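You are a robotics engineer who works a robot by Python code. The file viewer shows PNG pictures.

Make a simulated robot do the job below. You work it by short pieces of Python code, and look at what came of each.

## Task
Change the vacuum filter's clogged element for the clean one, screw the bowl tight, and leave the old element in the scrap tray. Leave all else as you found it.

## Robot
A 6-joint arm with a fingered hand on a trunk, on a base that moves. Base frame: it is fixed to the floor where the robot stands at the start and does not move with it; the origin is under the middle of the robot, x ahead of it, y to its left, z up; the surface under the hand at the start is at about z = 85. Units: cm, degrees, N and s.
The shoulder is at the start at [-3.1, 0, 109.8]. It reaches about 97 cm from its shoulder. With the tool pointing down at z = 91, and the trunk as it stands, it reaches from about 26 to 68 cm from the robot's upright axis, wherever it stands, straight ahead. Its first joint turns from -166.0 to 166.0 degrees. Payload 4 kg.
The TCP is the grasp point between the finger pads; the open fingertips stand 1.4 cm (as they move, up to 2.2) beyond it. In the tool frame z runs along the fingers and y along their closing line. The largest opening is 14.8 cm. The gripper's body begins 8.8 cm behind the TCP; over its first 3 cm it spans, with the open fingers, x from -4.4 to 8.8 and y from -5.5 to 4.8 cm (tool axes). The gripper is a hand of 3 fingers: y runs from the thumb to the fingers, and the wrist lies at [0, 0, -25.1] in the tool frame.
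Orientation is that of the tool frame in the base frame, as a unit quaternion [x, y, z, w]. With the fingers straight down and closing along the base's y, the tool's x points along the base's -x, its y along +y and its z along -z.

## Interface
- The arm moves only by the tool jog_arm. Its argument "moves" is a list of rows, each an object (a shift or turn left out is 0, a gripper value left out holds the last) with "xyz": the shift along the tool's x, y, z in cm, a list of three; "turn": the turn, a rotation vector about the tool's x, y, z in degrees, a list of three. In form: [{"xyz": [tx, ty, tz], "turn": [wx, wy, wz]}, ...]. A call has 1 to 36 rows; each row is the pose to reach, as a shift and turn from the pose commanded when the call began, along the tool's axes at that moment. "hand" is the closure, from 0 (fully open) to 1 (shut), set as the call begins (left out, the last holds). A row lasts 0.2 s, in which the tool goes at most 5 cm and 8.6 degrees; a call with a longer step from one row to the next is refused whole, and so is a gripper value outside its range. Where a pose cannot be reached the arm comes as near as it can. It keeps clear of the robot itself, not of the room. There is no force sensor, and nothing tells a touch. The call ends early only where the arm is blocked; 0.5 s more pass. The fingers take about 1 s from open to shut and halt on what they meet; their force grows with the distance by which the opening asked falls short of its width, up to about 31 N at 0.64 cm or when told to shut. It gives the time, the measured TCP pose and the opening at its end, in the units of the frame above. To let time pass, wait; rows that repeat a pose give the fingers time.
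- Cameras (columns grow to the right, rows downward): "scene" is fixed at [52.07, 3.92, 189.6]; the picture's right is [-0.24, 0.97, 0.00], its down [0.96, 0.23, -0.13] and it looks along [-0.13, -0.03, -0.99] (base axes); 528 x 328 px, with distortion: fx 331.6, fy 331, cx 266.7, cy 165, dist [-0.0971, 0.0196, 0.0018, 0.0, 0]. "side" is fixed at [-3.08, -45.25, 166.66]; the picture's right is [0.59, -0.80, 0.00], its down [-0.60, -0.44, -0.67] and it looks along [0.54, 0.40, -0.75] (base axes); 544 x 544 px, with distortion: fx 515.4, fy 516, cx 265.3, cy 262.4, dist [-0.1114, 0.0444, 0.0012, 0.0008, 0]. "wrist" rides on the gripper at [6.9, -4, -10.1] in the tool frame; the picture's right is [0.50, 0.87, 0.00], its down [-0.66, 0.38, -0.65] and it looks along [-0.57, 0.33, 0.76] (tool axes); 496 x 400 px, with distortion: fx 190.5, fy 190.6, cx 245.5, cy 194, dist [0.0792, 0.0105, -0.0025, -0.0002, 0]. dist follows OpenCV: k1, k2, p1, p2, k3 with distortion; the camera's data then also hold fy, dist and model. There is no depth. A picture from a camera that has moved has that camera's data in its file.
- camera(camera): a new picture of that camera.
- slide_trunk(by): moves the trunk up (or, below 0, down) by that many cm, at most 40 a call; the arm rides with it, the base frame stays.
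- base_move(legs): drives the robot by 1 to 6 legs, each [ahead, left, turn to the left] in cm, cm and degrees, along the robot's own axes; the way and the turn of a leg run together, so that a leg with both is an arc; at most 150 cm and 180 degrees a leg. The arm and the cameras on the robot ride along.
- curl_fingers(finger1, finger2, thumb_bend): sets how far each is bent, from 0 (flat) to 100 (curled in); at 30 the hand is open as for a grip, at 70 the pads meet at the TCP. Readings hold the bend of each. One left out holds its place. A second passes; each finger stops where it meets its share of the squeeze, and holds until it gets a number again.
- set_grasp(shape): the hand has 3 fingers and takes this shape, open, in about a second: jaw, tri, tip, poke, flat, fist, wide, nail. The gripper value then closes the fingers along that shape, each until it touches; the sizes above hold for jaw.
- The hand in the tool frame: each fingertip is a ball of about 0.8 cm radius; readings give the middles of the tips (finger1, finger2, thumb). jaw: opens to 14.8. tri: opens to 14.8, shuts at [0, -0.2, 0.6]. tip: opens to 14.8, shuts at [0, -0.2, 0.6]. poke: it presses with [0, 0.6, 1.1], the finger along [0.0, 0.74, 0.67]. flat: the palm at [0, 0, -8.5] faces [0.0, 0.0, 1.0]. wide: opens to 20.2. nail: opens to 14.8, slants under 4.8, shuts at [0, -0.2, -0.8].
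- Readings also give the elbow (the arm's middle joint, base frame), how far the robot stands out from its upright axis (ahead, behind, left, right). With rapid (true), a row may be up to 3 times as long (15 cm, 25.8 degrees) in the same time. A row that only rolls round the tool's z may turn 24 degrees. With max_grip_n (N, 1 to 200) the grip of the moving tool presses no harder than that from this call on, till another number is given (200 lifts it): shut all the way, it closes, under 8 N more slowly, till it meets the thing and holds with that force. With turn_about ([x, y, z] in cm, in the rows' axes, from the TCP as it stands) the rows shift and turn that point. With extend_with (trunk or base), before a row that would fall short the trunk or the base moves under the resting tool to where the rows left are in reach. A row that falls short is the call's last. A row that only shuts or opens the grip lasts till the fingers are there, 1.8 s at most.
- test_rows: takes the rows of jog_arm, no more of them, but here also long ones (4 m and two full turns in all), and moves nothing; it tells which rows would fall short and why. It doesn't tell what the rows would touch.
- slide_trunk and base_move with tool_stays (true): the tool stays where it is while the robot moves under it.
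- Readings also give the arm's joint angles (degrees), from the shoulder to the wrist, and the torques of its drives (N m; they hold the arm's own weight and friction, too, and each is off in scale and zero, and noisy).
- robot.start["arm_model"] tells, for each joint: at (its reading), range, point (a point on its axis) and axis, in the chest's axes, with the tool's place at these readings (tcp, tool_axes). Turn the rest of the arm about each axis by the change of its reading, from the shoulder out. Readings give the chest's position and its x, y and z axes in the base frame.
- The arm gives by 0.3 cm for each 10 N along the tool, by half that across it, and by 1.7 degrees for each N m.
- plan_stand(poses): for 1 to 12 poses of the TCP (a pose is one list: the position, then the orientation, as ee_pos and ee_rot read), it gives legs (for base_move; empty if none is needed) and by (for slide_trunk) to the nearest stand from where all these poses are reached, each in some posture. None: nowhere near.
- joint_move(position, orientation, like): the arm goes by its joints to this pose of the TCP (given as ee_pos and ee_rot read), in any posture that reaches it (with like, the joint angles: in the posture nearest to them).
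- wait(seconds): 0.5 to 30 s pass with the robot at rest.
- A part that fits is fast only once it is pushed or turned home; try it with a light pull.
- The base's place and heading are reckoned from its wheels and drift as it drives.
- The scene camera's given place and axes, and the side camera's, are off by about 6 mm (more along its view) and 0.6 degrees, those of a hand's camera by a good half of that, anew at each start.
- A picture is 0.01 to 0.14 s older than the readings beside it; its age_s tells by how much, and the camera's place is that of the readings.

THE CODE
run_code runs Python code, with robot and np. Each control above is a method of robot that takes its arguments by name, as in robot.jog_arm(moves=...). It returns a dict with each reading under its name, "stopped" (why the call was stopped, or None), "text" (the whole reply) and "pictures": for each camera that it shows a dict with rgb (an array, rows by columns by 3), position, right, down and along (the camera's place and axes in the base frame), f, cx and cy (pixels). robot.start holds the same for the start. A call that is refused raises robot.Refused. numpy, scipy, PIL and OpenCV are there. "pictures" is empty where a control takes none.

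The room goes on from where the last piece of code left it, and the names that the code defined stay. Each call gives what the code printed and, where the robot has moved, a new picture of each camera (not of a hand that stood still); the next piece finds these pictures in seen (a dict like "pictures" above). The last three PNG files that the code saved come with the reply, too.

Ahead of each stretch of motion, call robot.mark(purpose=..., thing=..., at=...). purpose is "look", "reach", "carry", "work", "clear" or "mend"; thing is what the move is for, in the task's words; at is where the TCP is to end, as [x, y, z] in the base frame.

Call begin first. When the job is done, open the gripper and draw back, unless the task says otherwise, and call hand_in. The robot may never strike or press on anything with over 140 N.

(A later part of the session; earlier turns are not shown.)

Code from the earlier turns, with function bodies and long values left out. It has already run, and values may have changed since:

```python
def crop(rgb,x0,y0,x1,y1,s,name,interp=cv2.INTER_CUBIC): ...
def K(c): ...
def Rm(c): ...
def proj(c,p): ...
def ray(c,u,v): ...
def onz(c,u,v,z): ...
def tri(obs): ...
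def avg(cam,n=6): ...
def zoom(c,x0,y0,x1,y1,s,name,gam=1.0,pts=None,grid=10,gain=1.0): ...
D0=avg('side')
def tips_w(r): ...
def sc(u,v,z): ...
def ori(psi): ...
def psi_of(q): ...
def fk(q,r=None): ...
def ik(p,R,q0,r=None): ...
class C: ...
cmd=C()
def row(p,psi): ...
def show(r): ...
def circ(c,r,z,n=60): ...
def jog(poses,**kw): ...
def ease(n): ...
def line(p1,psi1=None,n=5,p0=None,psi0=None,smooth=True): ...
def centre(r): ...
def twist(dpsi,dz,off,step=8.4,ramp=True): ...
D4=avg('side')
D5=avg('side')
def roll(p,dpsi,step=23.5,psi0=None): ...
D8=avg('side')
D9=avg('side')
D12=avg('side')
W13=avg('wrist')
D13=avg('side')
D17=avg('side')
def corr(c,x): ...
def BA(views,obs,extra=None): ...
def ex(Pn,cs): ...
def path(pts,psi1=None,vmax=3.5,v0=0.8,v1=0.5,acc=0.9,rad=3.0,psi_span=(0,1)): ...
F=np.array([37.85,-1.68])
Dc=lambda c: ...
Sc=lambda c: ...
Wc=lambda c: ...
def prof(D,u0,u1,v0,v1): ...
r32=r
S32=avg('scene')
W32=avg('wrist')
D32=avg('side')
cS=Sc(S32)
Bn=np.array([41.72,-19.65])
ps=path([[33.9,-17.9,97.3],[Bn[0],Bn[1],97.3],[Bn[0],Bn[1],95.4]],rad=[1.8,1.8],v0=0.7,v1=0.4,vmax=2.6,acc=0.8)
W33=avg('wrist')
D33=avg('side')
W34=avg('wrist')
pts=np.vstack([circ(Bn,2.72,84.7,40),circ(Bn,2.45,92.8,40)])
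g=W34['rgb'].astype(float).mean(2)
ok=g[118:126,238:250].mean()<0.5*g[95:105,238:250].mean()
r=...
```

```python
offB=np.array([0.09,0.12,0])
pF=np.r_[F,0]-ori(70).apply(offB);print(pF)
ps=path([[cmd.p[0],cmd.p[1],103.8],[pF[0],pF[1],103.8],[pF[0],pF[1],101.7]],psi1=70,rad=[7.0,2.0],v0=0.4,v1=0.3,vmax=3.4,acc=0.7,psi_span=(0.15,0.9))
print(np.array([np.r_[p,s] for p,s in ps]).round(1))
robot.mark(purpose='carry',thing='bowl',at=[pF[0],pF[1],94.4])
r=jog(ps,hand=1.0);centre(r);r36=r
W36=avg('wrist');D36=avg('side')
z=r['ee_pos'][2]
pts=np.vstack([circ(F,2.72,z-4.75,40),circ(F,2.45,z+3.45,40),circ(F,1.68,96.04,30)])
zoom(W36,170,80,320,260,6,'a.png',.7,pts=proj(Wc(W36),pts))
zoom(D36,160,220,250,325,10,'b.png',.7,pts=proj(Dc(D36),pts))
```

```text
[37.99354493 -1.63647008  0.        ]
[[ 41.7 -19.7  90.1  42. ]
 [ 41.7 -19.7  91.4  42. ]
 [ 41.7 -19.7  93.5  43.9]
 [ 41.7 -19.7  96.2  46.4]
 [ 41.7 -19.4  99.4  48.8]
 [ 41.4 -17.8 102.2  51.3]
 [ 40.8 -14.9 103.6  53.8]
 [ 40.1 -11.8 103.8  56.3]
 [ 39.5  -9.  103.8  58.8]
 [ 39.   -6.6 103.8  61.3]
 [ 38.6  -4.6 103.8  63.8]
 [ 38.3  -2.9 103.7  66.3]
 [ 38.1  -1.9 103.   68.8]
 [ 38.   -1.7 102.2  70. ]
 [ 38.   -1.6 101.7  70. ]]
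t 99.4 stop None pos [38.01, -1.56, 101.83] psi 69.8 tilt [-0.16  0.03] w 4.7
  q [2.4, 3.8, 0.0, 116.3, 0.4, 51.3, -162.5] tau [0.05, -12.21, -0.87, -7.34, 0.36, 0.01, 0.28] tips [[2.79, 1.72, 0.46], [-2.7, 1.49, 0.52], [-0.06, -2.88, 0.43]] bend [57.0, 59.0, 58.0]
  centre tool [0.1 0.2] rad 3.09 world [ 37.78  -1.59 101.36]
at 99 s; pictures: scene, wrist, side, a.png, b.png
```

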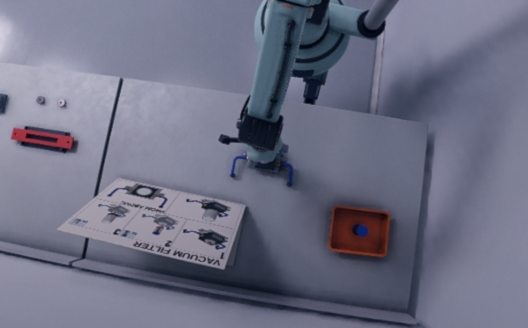

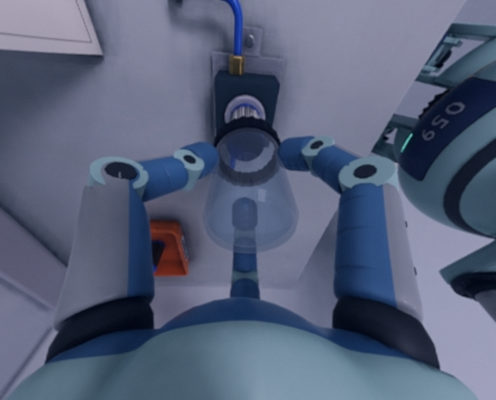

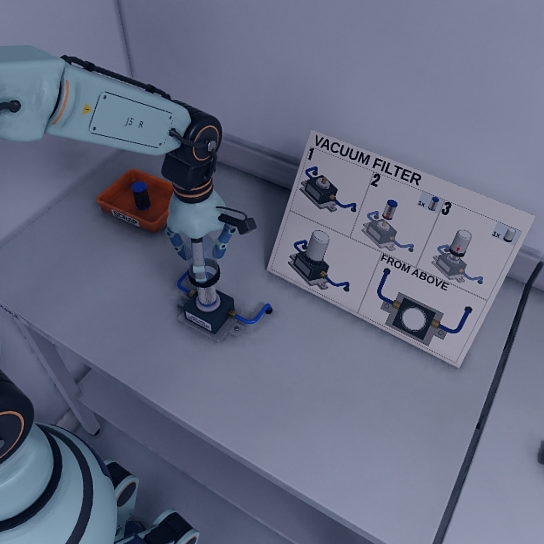

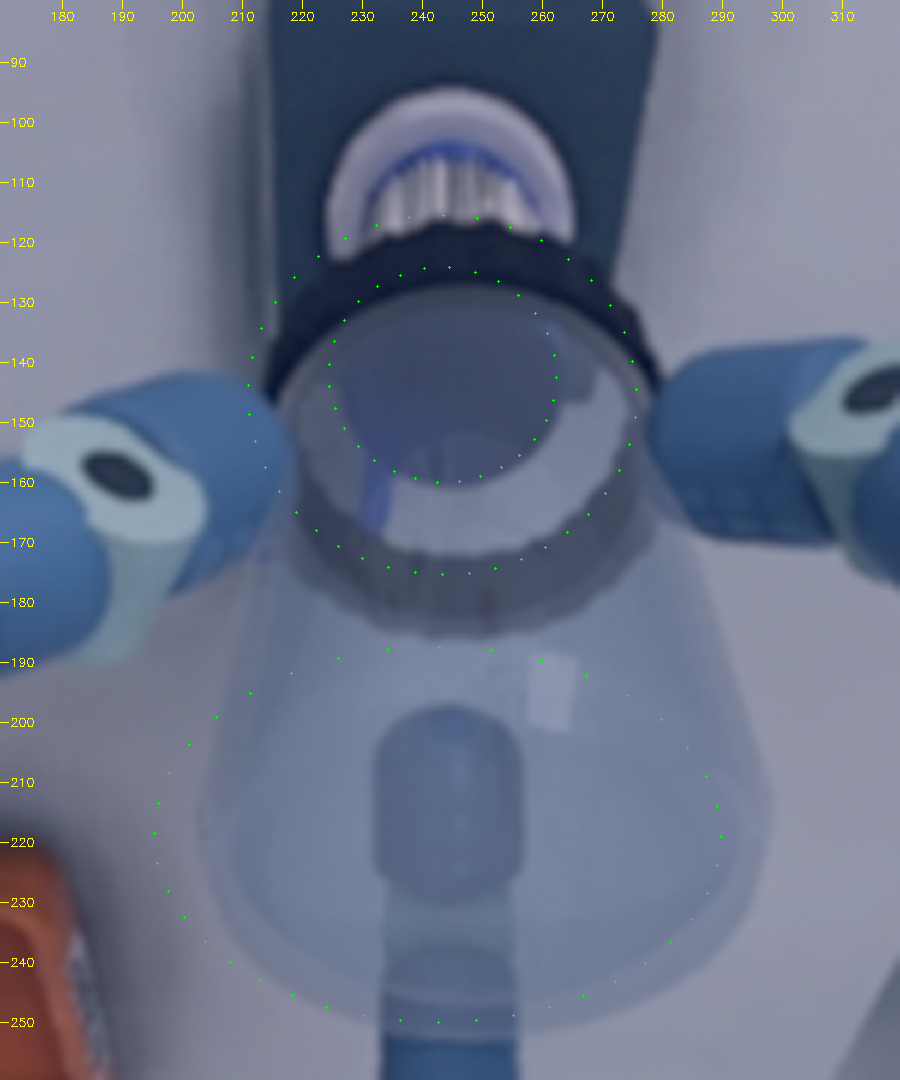

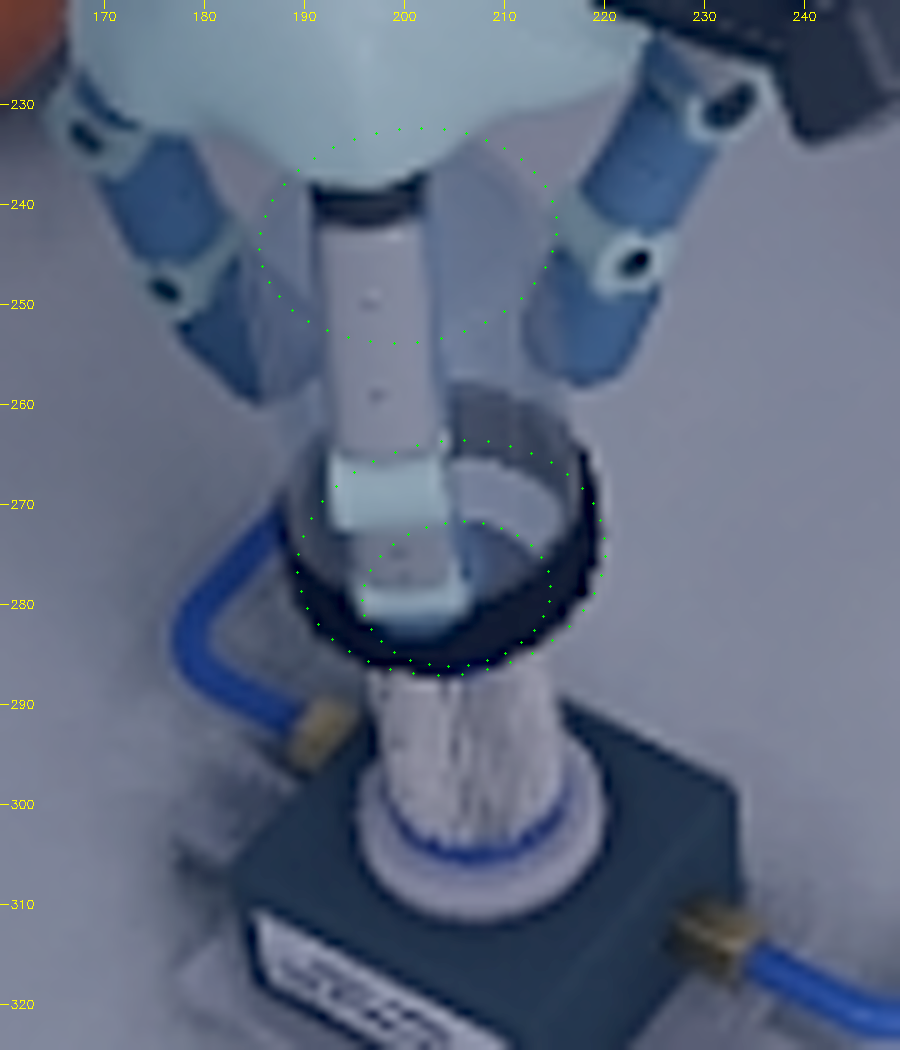

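```python
p2=np.array([pF[0]+0.17,pF[1]+0.02,95.5])
ps=line(p2,n=6)
ps=[(np.array([p2[0],p2[1],p[2]]),s) for p,s in ps]
r=jog(ps);centre(r);r37=r
W37=avg('wrist');D37=avg('side')
z=r['ee_pos'][2]
pts=np.vstack([circ(F,2.72,z-4.75,40),circ(F,2.45,z+3.45,40),circ(F,1.68,96.04,30)])
zoom(W37,170,80,320,260,6,'a.png',.7,pts=proj(Wc(W37),pts))
zoom(D37,170,245,250,325,12,'b.png',.7,pts=proj(Dc(D37),pts[:40]))
zoom(W13,170,80,320,260,6,'c.png',.7,pts=proj(Wc(W13),np.vstack([circ(F,2.72,89.6,40),circ(F,2.45,97.8,40),circ(F,1.68,96.04,30)])))
```

```text
t 101.0 stop None pos [37.96, -1.8, 95.6] psi 69.8 tilt [-0.16  0.03] w 4.72
  q [2.4, 10.0, 0.0, 119.9, 0.5, 41.4, -162.5] tau [-0.02, -12.87, -0.76, -6.55, 0.26, 0.0, 0.28] tips [[2.79, 1.72, 0.46], [-2.51, 1.47, 0.49], [-0.06, -2.88, 0.43]] bend [57.0, 59.0, 58.0]
  centre tool [0.21 0.14] rad 3.03 world [37.76 -1.95 95.14]
at 101 s; pictures: scene, wrist, side, a.png, b.png, c.png
```

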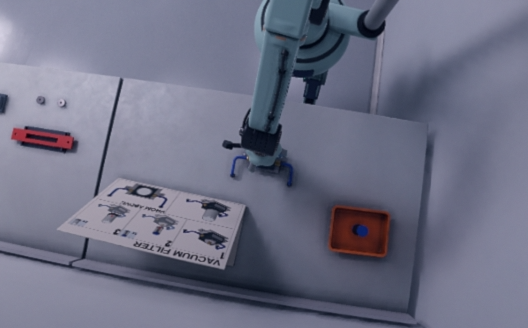

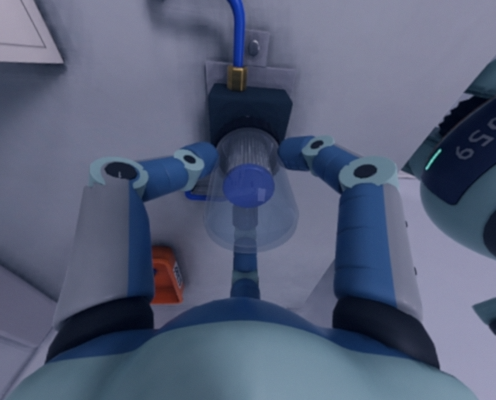

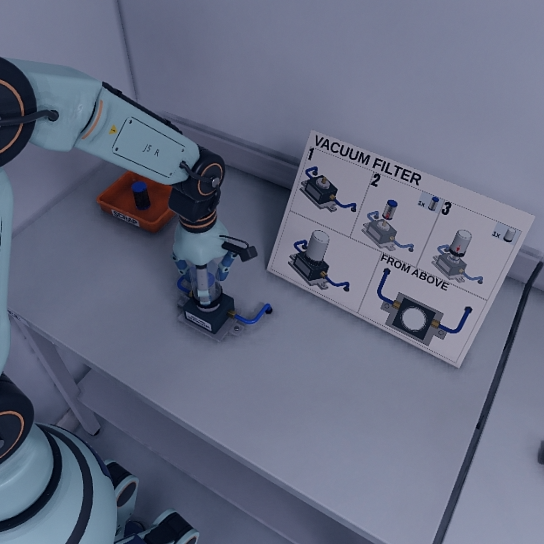

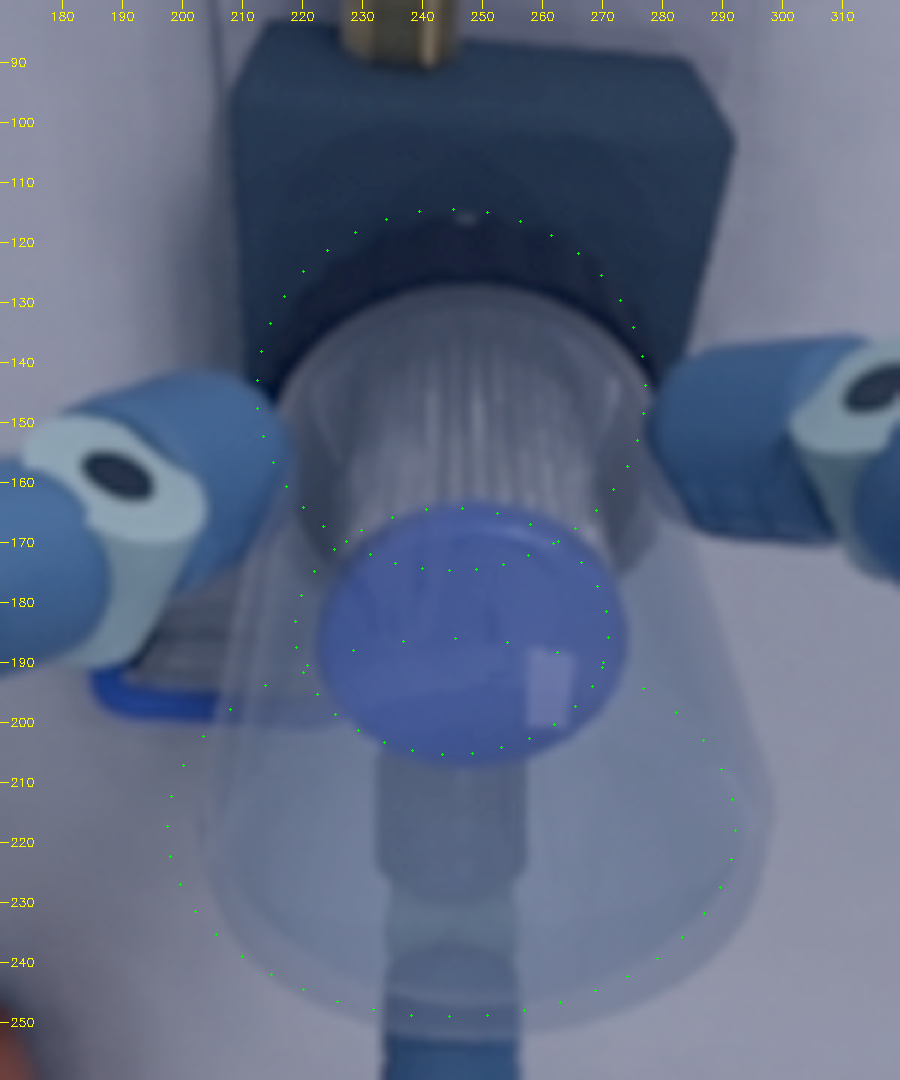

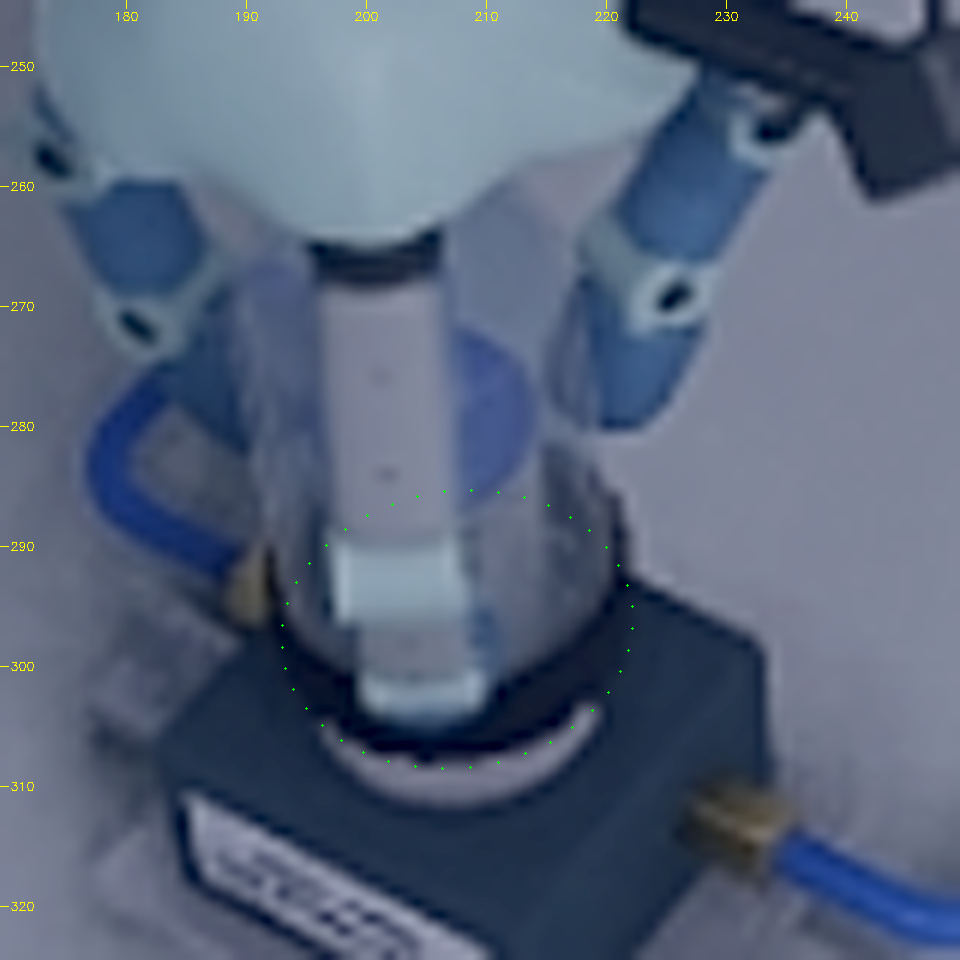

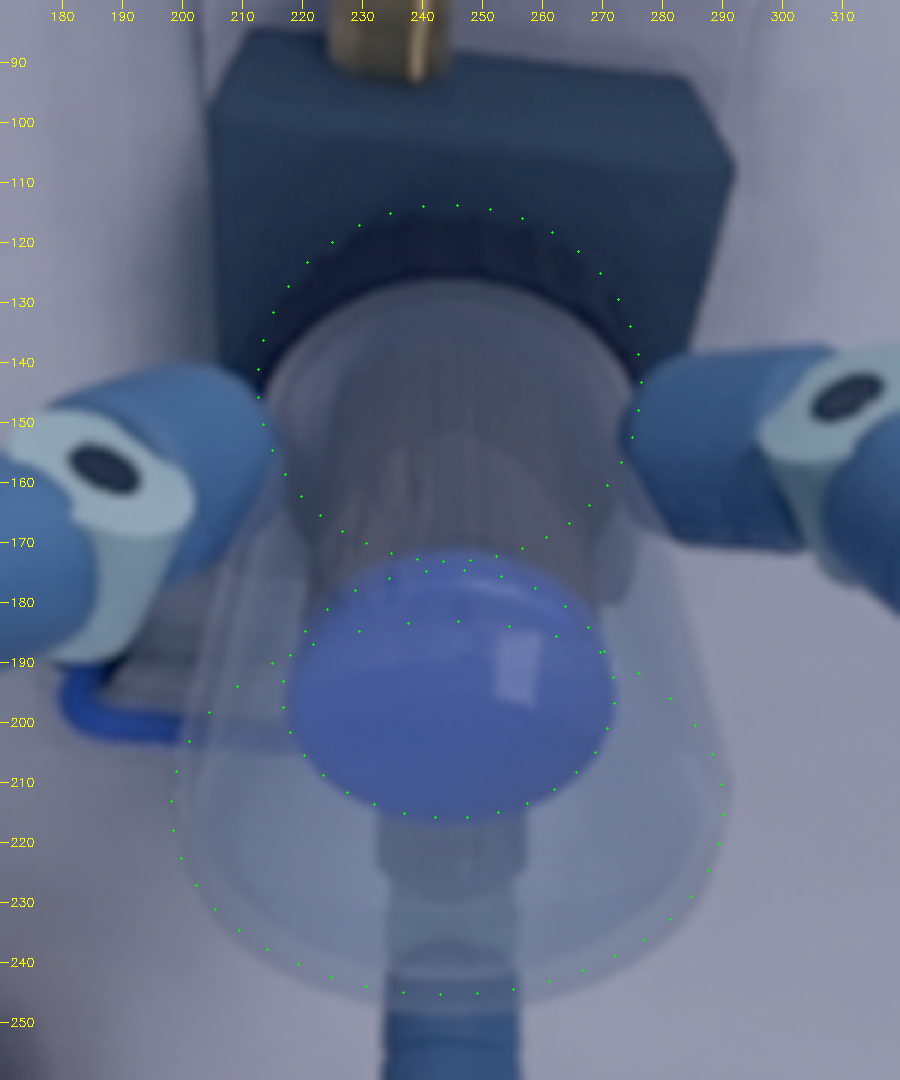

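```python
robot.mark(purpose='work',thing='bowl',at=[p2[0],p2[1],94.2])
r=jog(line([p2[0],p2[1],94.2],n=4));centre(r);r38=r
W38=avg('wrist');D38=avg('side')
zoom(W38,170,80,320,260,6,'a.png',.7)
zoom(D38,170,245,250,325,12,'b.png',.7)
def collar(D):
    g=D['rgb'].astype(float).mean(2)
    return (g[300:316,212:215].mean(1)/g[340:350,170:180].mean()*100).round(0)
for n,D in [('D0',D0),('D9',D9),('D13',D13),('D17',D17),('D38',D38)]: print(n,collar(D))
```

```text
t 102.1 stop None pos [38.1, -1.51, 94.36] psi 69.8 tilt [-0.25 -0.04] w 4.72
  q [2.2, 11.5, 0.0, 120.2, 0.5, 39.8, -162.4] tau [-0.25, -11.72, -0.7, -7.09, 0.38, -0.58, 0.3] tips [[2.79, 1.72, 0.46], [-2.51, 1.47, 0.49], [0.0, -2.7, 0.39]] bend [57.0, 59.0, 58.0]
  centre tool [0.2  0.26] rad 2.97 world [37.78 -1.61 93.91]
D0 [43. 43. 42. 42. 42. 35. 20. 10. 11. 10. 10. 10. 11. 17. 19. 20.]
D9 [44. 46. 44. 43. 38. 22. 11.  9. 10. 10. 10. 11. 15. 18. 19. 21.]
D13 [43. 43. 41. 39. 29. 13. 10. 10. 10. 10. 10. 13. 18. 19. 19. 21.]
D17 [41. 38. 30. 16. 10. 11. 11. 10. 11. 35. 55. 21. 18. 20. 21. 21.]
D38 [61. 55. 48. 38. 27. 12. 10. 11. 11. 10. 11. 14. 17. 18. 19. 21.]
at 102 s; pictures: scene, wrist, side, a.png, b.png
```

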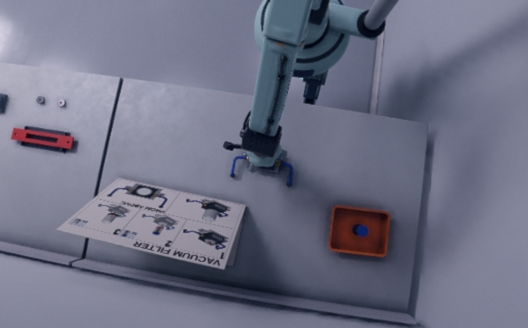

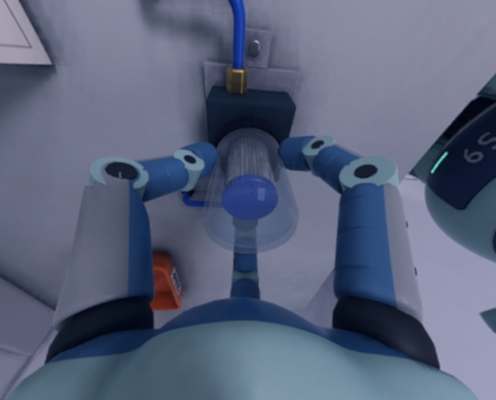

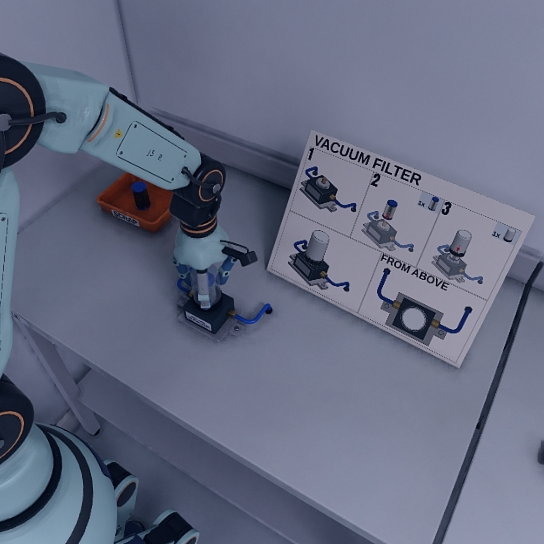

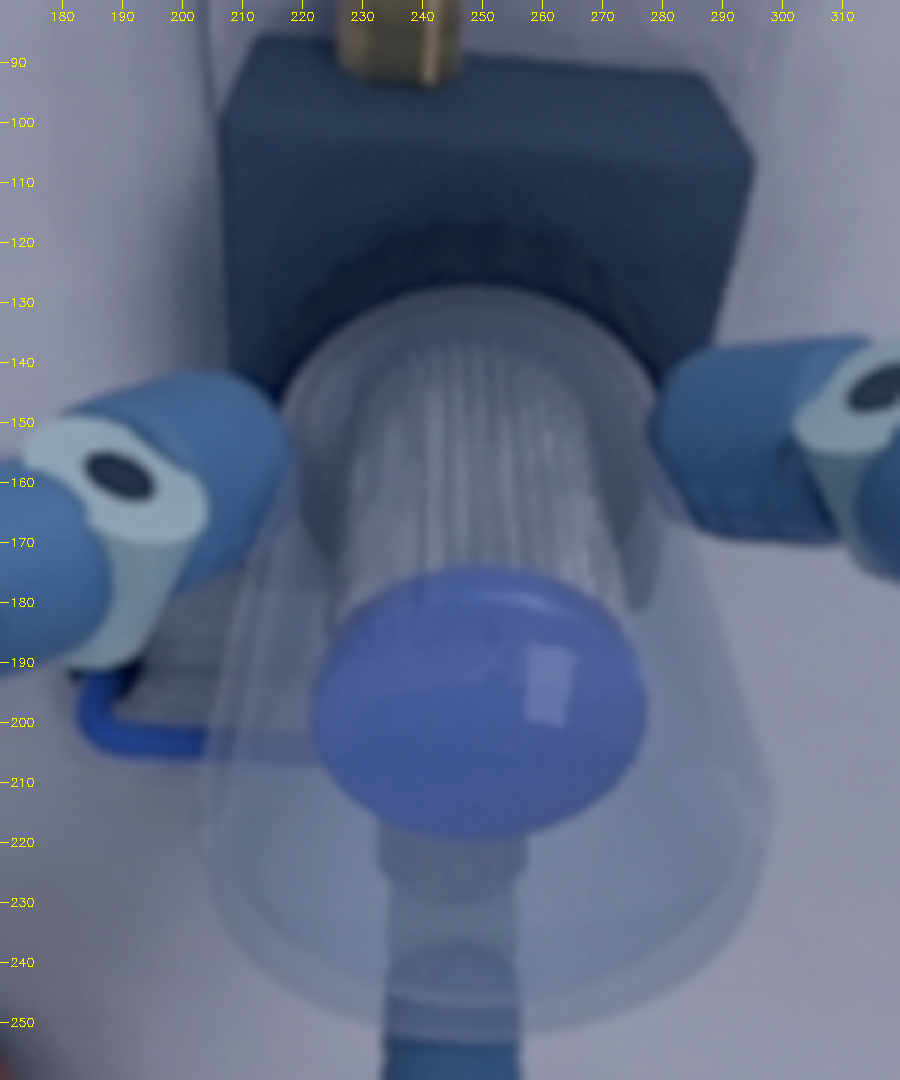

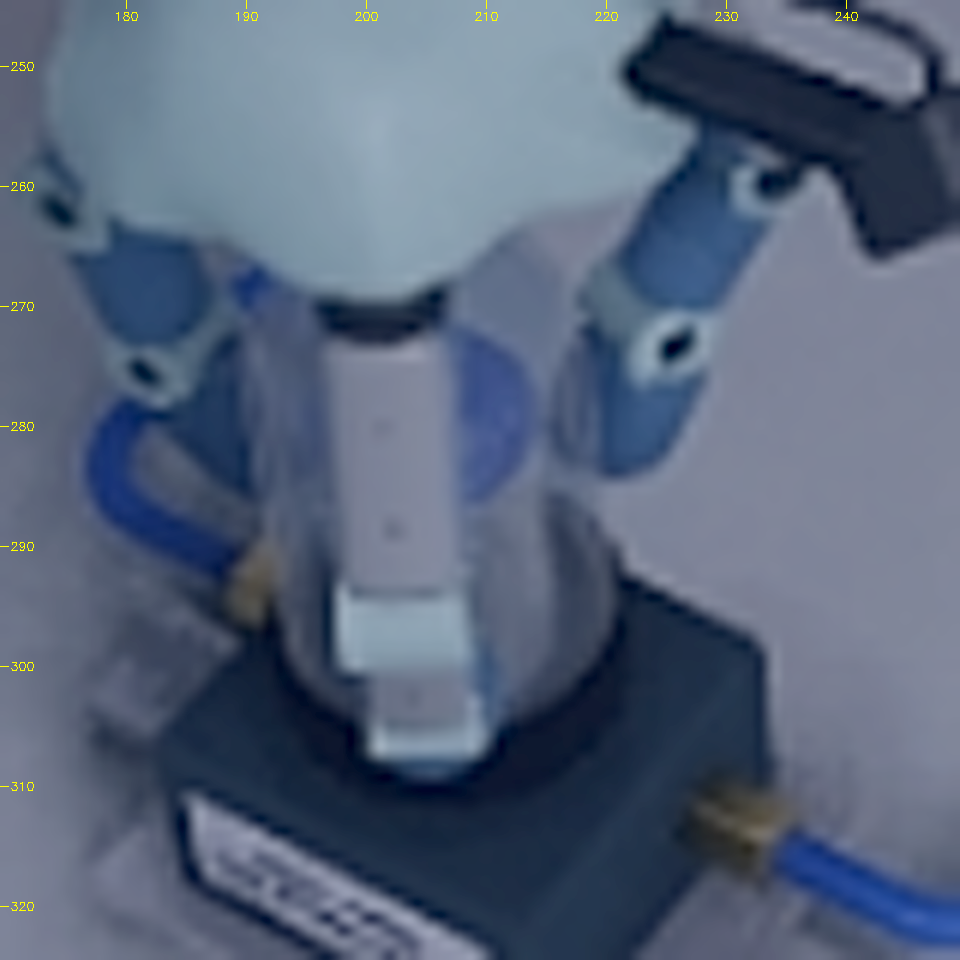

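```python
offB=(0.17,0.24)
poses=twist(-165,-0.09,offB)
poses=[(p+np.array([-0.02,0.02,-0.12])*min(1,(i+1)/2),s) for i,(p,s) in enumerate(poses)]
robot.mark(purpose='work',thing='bowl',at=[F[0],F[1],94.1])
r=jog(poses);centre(r);r39=r;print(cmd.p,cmd.psi)
W39=avg('wrist');D39=avg('side')
zoom(W39,170,80,320,260,6,'a.png',.7)
zoom(D39,170,245,250,325,12,'b.png',.7)
for n,D in [('D0',D0),('D8',D8),('D12',D12),('D38',D38),('D39',D39)]: print(n,collar(D))
```

```text
t 106.7 stop None pos [37.55, -1.89, 94.24] psi -94.9 tilt [0.17 0.15] w 4.66
  q [2.8, 10.7, 0.0, 121.8, 0.9, 38.5, 1.4] tau [-1.14, -9.7, -0.7, -4.49, 0.54, -0.11, 0.35] tips [[2.79, 1.72, 0.46], [-2.51, 1.47, 0.49], [0.03, -2.66, 0.51]] bend [57.0, 59.0, 58.0]
  centre tool [0.2  0.29] rad 2.96 world [37.86 -1.71 93.75]
[37.60597207 -1.82256871 93.99      ] -95.0
D0 [43. 43. 42. 42. 42. 35. 20. 10. 11. 10. 10. 10. 11. 17. 19. 20.]
D8 [43. 43. 42. 41. 37. 25. 11. 10. 10. 10. 10. 11. 15. 18. 19. 20.]
D12 [43. 42. 41. 40. 34. 17. 11. 11. 11. 11. 11. 13. 17. 18. 19. 20.]
D38 [61. 55. 48. 38. 27. 12. 10. 11. 11. 10. 11. 14. 17. 18. 19. 21.]
D39 [60. 55. 47. 40. 31. 17. 11. 11. 11. 11. 11. 13. 17. 18. 19. 20.]
at 107 s; pictures: scene, wrist, side, a.png, b.png
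```

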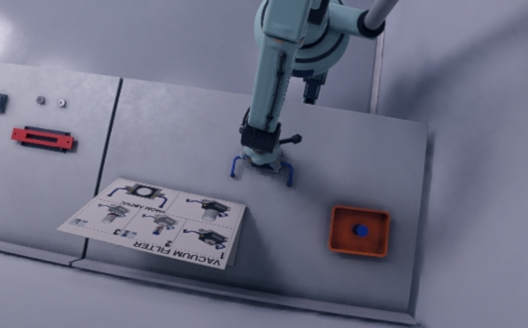

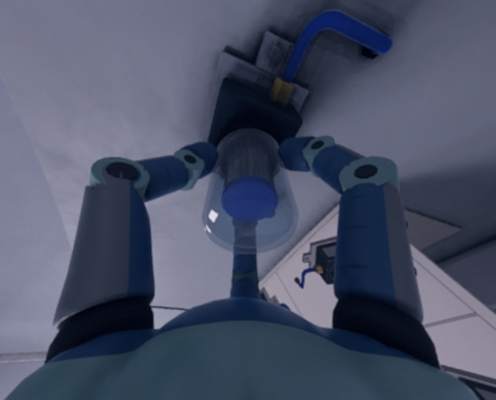

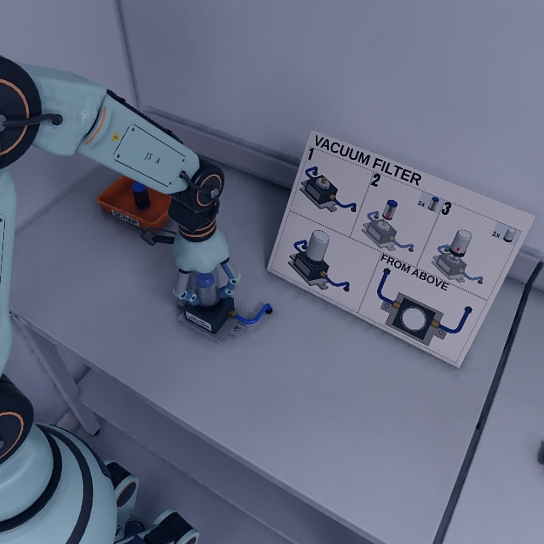

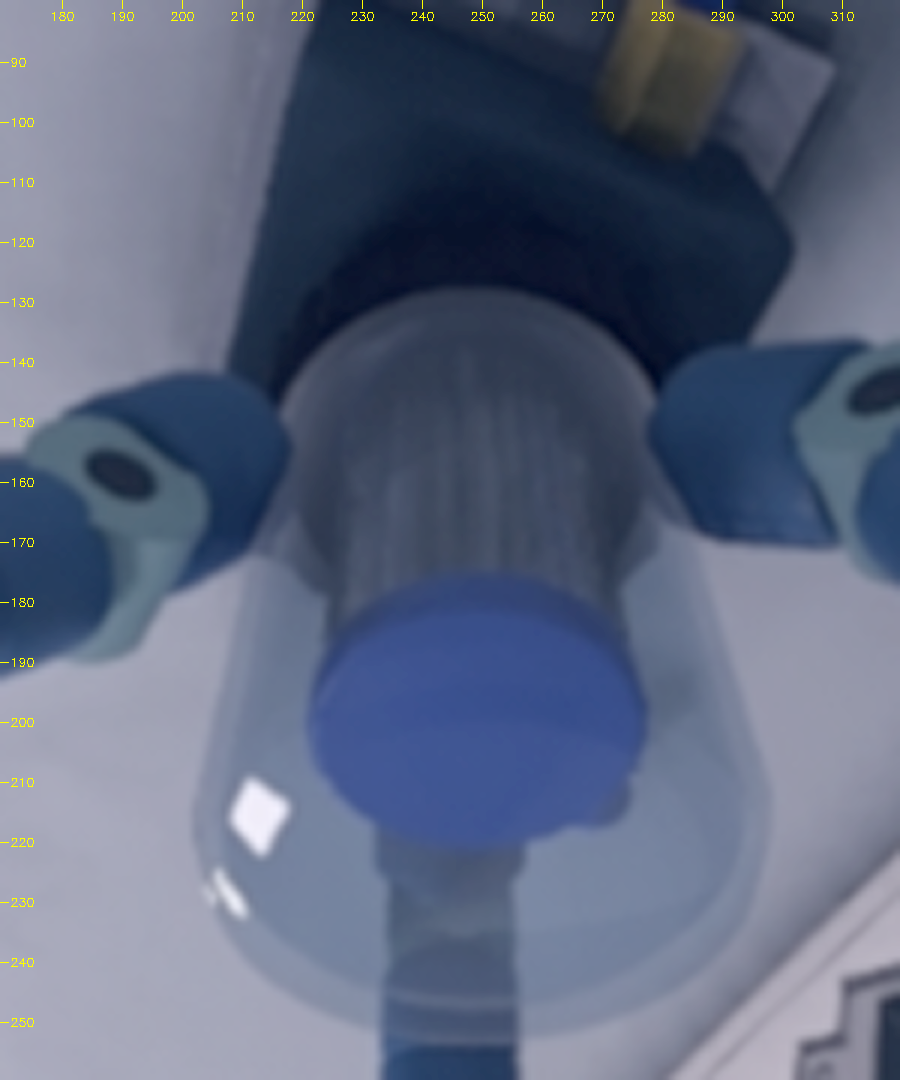

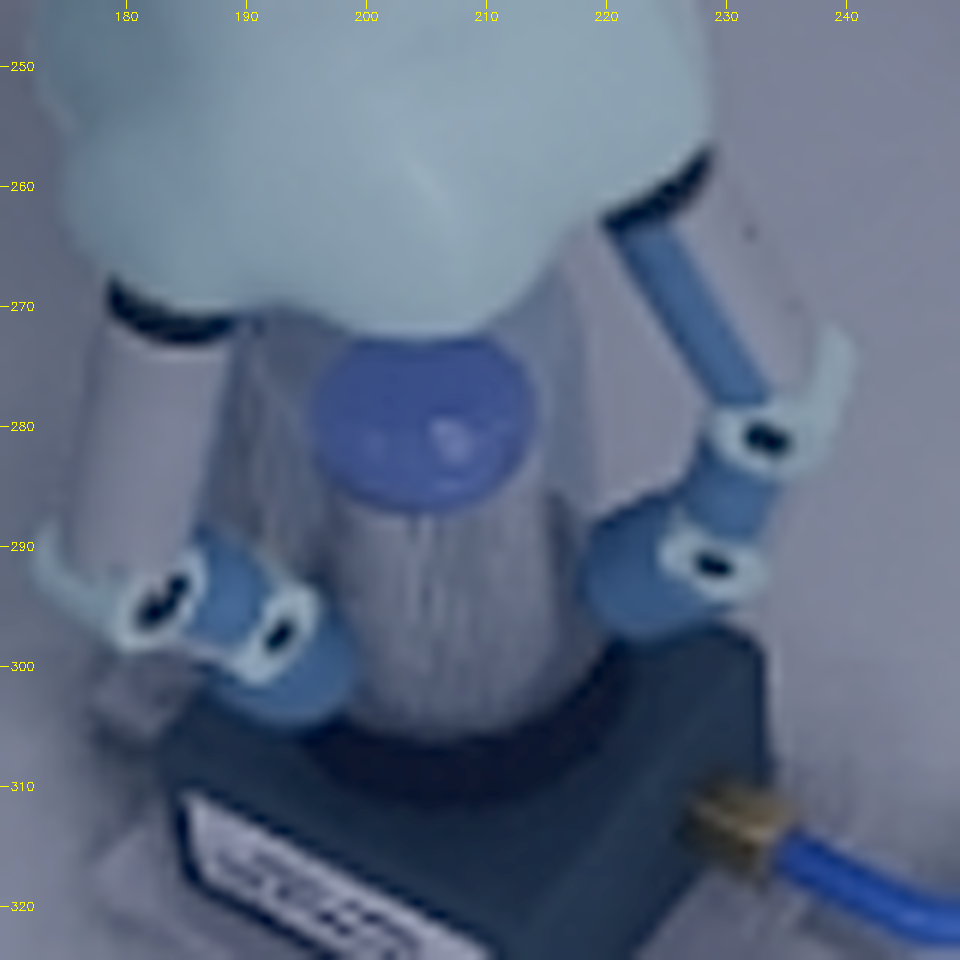

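```python
poses=twist(-163,-0.04,(0.18,0.27))
r=jog(poses);centre(r);r40=r;print(cmd.p,cmd.psi)
W40=avg('wrist');D40=avg('side')
for n,D in [('D0',D0),('D5',D5),('D8',D8),('D9',D9),('D39',D39),('D40',D40)]: print(n,collar(D))
```

```text
t 111.3 stop None pos [38.05, -1.41, 94.17] psi 101.9 tilt [ 0.18 -0.14] w 4.63
  q [2.1, 11.4, 0.0, 120.7, 0.4, 39.0, 165.7] tau [0.83, -10.8, -0.84, -6.33, 0.0, -0.37, 0.33] tips [[2.81, 1.76, 0.47], [-2.49, 1.68, 0.48], [0.03, -2.66, 0.51]] bend [57.0, 59.0, 59.0]
  centre tool [0.18 0.33] rad 2.99 world [37.77 -1.66 93.68]
[38.11730842 -1.43458299 93.95      ] -258.0
D0 [43. 43. 42. 42. 42. 35. 20. 10. 11. 10. 10. 10. 11. 17. 19. 20.]
D5 [44. 45. 46. 45. 42. 30. 13.  9.  9. 10. 10. 10. 14. 18. 19. 20.]
D8 [43. 43. 42. 41. 37. 25. 11. 10. 10. 10. 10. 11. 15. 18. 19. 20.]
D9 [44. 46. 44. 43. 38. 22. 11.  9. 10. 10. 10. 11. 15. 18. 19. 21.]
D39 [60. 55. 47. 40. 31. 17. 11. 11. 11. 11. 11. 13. 17. 18. 19. 20.]
D40 [42. 40. 39. 39. 37. 30. 12.  9.  9.  9.  9. 12. 16. 18. 19. 21.]
at 111 s; pictures: scene, wrist, side
```

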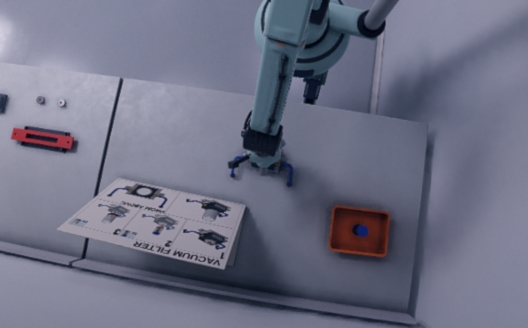

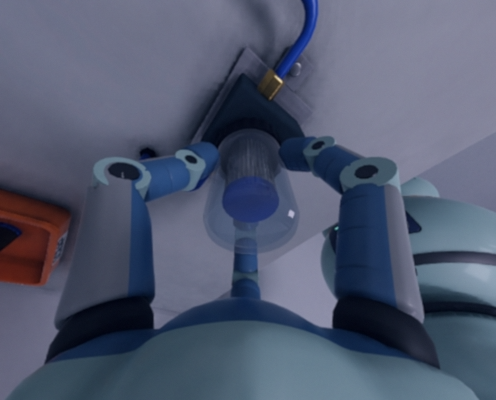

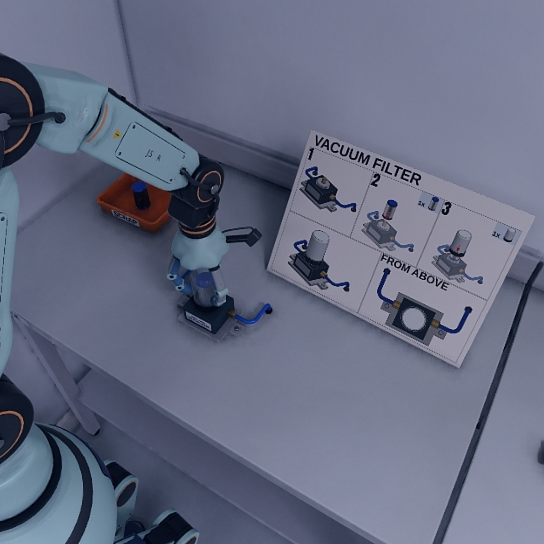

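```python
pc=np.array([37.86,-1.69,94.05])
robot.mark(purpose='reach',thing='bowl',at=list(pc))
r=jog([(cmd.p.copy(),cmd.psi),(pc,cmd.psi)]+roll(pc,329),hand=0.5);r41=r
D41=avg('side');print(collar(D41))
r=jog([(cmd.p.copy(),cmd.psi)],hand=1.0); centre(r); r42=r
robot.mark(purpose='work',thing='bowl',at=[pc[0],pc[1],93.9])
pu=pc+[0,0,-0.2]
r=jog([(pu,cmd.psi-5)]+roll(pu,-323,step=21,psi0=cmd.psi-5)); centre(r); r43=r; print(cmd.p,cmd.psi)
W43=avg('wrist');D43=avg('side')
for n,D in [('D0',D0),('D5',D5),('D40',D40),('D43',D43)]: print(n,collar(D))
```

```text
t 116.1 stop None pos [37.78, -1.59, 94.06] psi 71.2 tilt [0.12 0.23] w 7.48
  q [2.4, 11.1, 0.0, 121.4, 0.8, 38.5, -164.4] tau [0.25, -12.92, -0.64, -6.35, 0.35, 0.01, 0.29] tips [[3.92, 2.35, 0.6], [-3.84, 2.29, 0.62], [-0.03, -4.52, 0.44]] bend [50.0, 50.0, 50.0]
[62. 56. 48. 42. 34. 19. 10.  9.  9. 10. 11. 12. 17. 18. 19. 20.]
t 118.3 stop None pos [38.02, -1.55, 93.97] psi 71.2 tilt [0.12 0.23] w 4.64
  q [2.5, 11.2, 0.0, 121.4, 0.8, 38.4, -164.3] tau [0.12, -15.28, -0.64, -7.92, 0.46, 0.18, 0.32] tips [[2.61, 1.52, 0.44], [-2.55, 1.5, 0.57], [0.01, -3.03, 0.47]] bend [58.0, 59.0, 57.0]
  centre tool [ 0.04 -0.03] rad 3.0 world [38.03 -1.59 93.48]
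t 122.3 stop None pos [37.88, -1.57, 93.75] psi 102.9 tilt [-0.02  0.16] w 4.64
  q [2.6, 11.3, 0.0, 121.5, 1.1, 38.3, 163.7] tau [1.47, -14.26, -0.8, -6.89, -0.22, 0.38, 0.31] tips [[2.57, 1.46, 0.59], [-2.55, 1.5, 0.57], [0.01, -3.03, 0.47]] bend [58.0, 59.0, 57.0]
  centre tool [-0.   -0.05] rad 2.98 world [37.93 -1.56 93.21]
[37.86 -1.69 93.85] -257.0
D0 [43. 43. 42. 42. 42. 35. 20. 10. 11. 10. 10. 10. 11. 17. 19. 20.]
D5 [44. 45. 46. 45. 42. 30. 13.  9.  9. 10. 10. 10. 14. 18. 19. 20.]
D40 [42. 40. 39. 39. 37. 30. 12.  9.  9.  9.  9. 12. 16. 18. 19. 21.]
D43 [41. 39. 36. 36. 34. 34. 21.  9.  9.  9.  9. 10. 14. 18. 19. 20.]
at 122 s; pictures: scene, wrist, side
```

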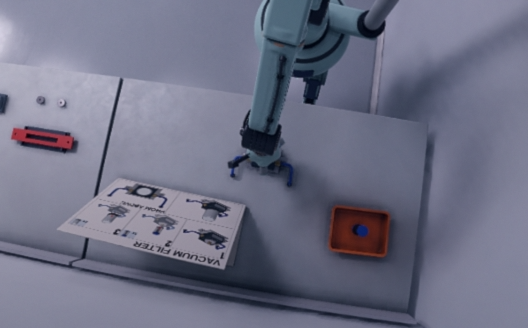

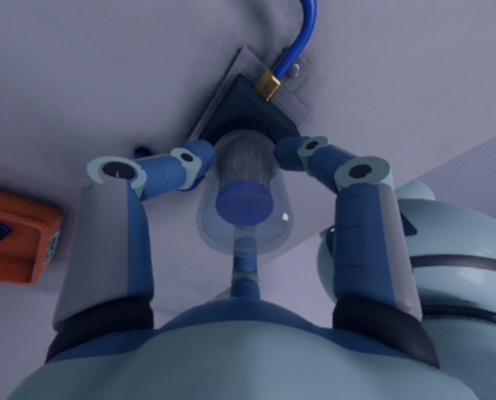

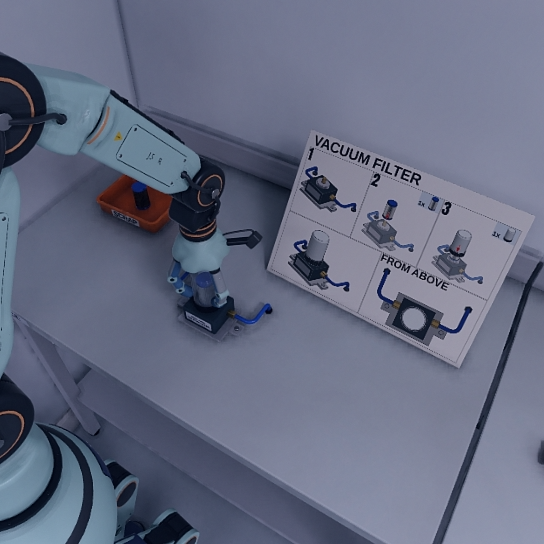

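```python
pc=np.array([37.86,-1.69,93.95])
robot.mark(purpose='reach',thing='bowl',at=list(pc))
r=jog([(cmd.p.copy(),cmd.psi),(pc,cmd.psi)]+roll(pc,328),hand=0.5);r44=r
D44=avg('side');print(collar(D44))
r=jog([(cmd.p.copy(),cmd.psi)],hand=1.0); centre(r); r45=r
robot.mark(purpose='work',thing='bowl',at=[pc[0],pc[1],93.75])
pu=pc+[0,0,-0.22]
r=jog([(pu,cmd.psi-5)]+roll(pu,-265,step=21,psi0=cmd.psi-5)); centre(r); r46=r; print(cmd.p,cmd.psi)
W46=avg('wrist');D46=avg('side')
for n,D in [('D0',D0),('D4',D4),('D5',D5),('D44',D44),('D46',D46)]: print(n,collar(D))
zoom(D46,170,245,250,325,12,'b.png',.7)
```

```text
t 127.5 stop None pos [37.91, -1.7, 93.92] psi 71.0 tilt [-0.16  0.03] w 7.49
  q [2.6, 11.3, 0.0, 121.3, 0.8, 38.7, -164.2] tau [-0.1, -12.51, -0.73, -6.3, 0.28, 0.03, 0.34] tips [[3.93, 2.18, 0.61], [-3.9, 2.18, 0.59], [0.1, -4.56, 0.67]] bend [50.0, 50.0, 49.0]
[66. 60. 51. 44. 40. 27. 11.  9. 10. 18. 20. 23. 26. 22. 19. 20.]
t 129.9 stop None pos [37.87, -1.62, 93.81] psi 71.0 tilt [-0.23  0.12] w 4.74
  q [2.6, 11.4, 0.0, 121.3, 0.9, 38.6, -164.2] tau [-0.17, -15.16, -0.62, -7.96, 0.3, 0.16, 0.34] tips [[2.61, 1.5, 0.51], [-2.58, 1.52, 0.56], [0.0, -3.01, 0.48]] bend [59.0, 58.0, 57.0]
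  centre tool [ 0.01 -0.01] rad 3.0 world [37.87 -1.63 93.29]
t 133.3 stop None pos [37.8, -1.57, 93.76] psi 160.9 tilt [-0.15 -0.21] w 4.74
  q [2.3, 11.5, 0.0, 121.3, 0.2, 38.4, 106.8] tau [0.23, -13.79, -0.59, -5.77, 0.21, 0.58, 0.32] tips [[2.61, 1.5, 0.51], [-2.62, 1.62, 0.53], [0.0, -3.01, 0.48]] bend [59.0, 58.0, 57.0]
  centre tool [-0.04  0.02] rad 3.03 world [37.75 -1.58 93.25]
[37.86 -1.69 93.73] -199.0
D0 [43. 43. 42. 42. 42. 35. 20. 10. 11. 10. 10. 10. 11. 17. 19. 20.]
D4 [37. 38. 34. 34. 36. 33. 18. 10. 10. 10. 10. 10. 12. 18. 19. 20.]
D5 [44. 45. 46. 45. 42. 30. 13.  9.  9. 10. 10. 10. 14. 18. 19. 20.]
D44 [66. 60. 51. 44. 40. 27. 11.  9. 10. 18. 20. 23. 26. 22. 19. 20.]
D46 [68. 60. 50. 44. 43. 33. 17. 10. 10. 11. 11. 10. 13. 17. 19. 20.]
at 133 s; pictures: scene, wrist, side, b.png
```

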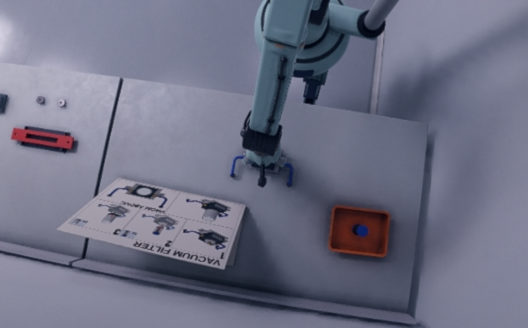

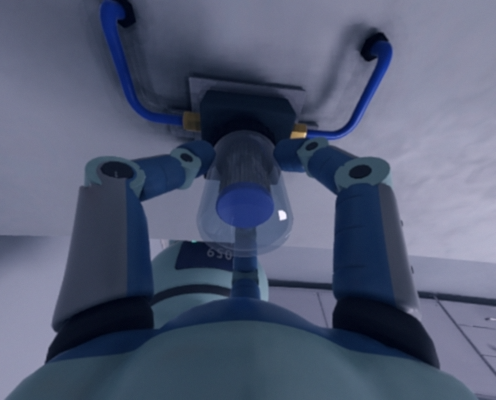

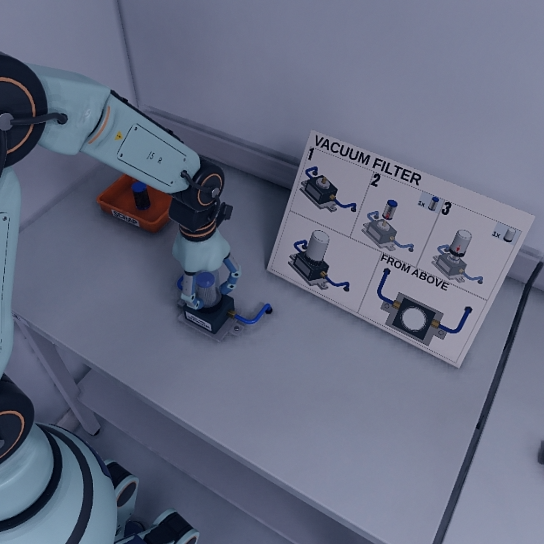

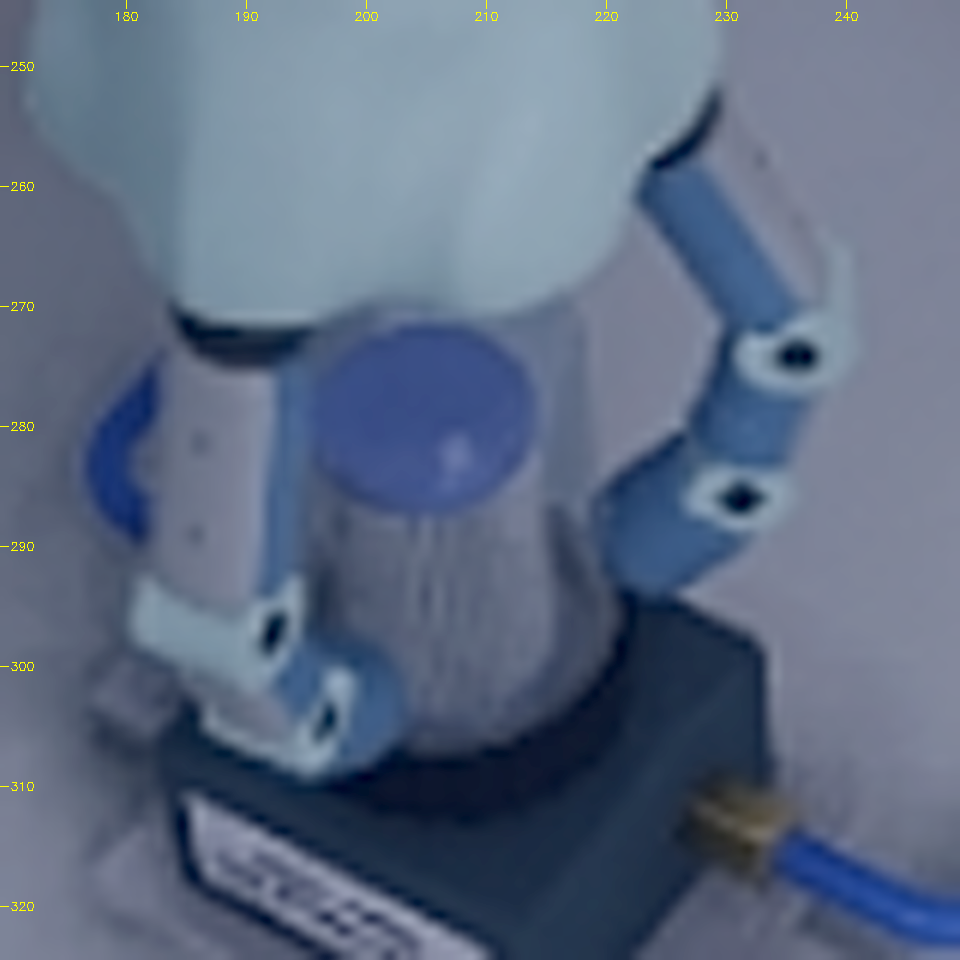

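```python
pc=np.array([37.86,-1.69,93.85])
robot.mark(purpose='reach',thing='bowl',at=list(pc))
r=jog([(cmd.p.copy(),cmd.psi),(pc,cmd.psi)]+roll(pc,190),hand=0.5);r47=r
r=jog([(cmd.p.copy(),cmd.psi)],hand=1.0); centre(r); r48=r
W48=avg('wrist')
robot.mark(purpose='work',thing='bowl',at=[pc[0],pc[1],93.7])
pu=pc+[0,0,-0.15]
r=jog([(pu,cmd.psi-5)]+roll(pu,-85,step=13,psi0=cmd.psi-5)); centre(r); r49=r; print(cmd.p,cmd.psi)
W49=avg('wrist');D49=avg('side')
for n,D in [('D0',D0),('D4',D4),('D46',D46),('D49',D49)]: print(n,collar(D))
zoom(W48,200,100,290,150,12,'a.png',.5,gain=2.5)
zoom(W49,200,100,290,150,12,'b.png',.5,gain=2.5)
```

```text
t 137.0 stop None pos [37.85, -1.66, 93.99] psi -9.2 tilt [-0.1   0.24] w 7.37
  q [2.6, 11.3, 0.0, 121.3, 1.0, 38.6, -84.1] tau [-0.57, -13.12, -0.69, -6.16, 0.19, 0.08, 0.31] tips [[3.9, 2.33, 0.61], [-3.87, 2.18, 0.58], [0.01, -4.46, 0.58]] bend [50.0, 50.0, 50.0]
t 138.9 stop None pos [37.92, -1.76, 93.91] psi -9.2 tilt [-0.11  0.12] w 4.45
  q [2.6, 11.4, 0.0, 121.3, 0.9, 38.5, -84.1] tau [-1.51, -13.02, -0.61, -6.63, 0.73, 0.12, 0.32] tips [[2.62, 1.43, 0.52], [-2.5, 1.47, 0.51], [0.02, -2.94, 0.62]] bend [59.0, 59.0, 58.0]
  centre tool [0.05 0.  ] rad 2.94 world [37.87 -1.75 93.36]
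t 141.1 stop None pos [37.71, -1.72, 93.77] psi -99.0 tilt [0.01 0.16] w 4.48
  q [2.5, 11.4, 0.0, 121.4, 0.8, 38.4, 5.9] tau [-0.38, -14.35, -0.64, -7.96, 0.57, -0.6, 0.34] tips [[2.62, 1.43, 0.52], [-2.63, 1.47, 0.57], [0.02, -2.94, 0.62]] bend [59.0, 59.0, 58.0]
  centre tool [-0.02  0.04] rad 2.98 world [37.75 -1.74 93.2 ]
[37.86 -1.69 93.7 ] -99.0
D0 [43. 43. 42. 42. 42. 35. 20. 10. 11. 10. 10. 10. 11. 17. 19. 20.]
D4 [37. 38. 34. 34. 36. 33. 18. 10. 10. 10. 10. 10. 12. 18. 19. 20.]
D46 [68. 60. 50. 44. 43. 33. 17. 10. 10. 11. 11. 10. 13. 17. 19. 20.]
D49 [70. 62. 51. 45. 43. 35. 20. 10. 11. 10. 10. 10. 12. 17. 19. 21.]
at 141 s; pictures: scene, wrist, side, a.png, b.png
```

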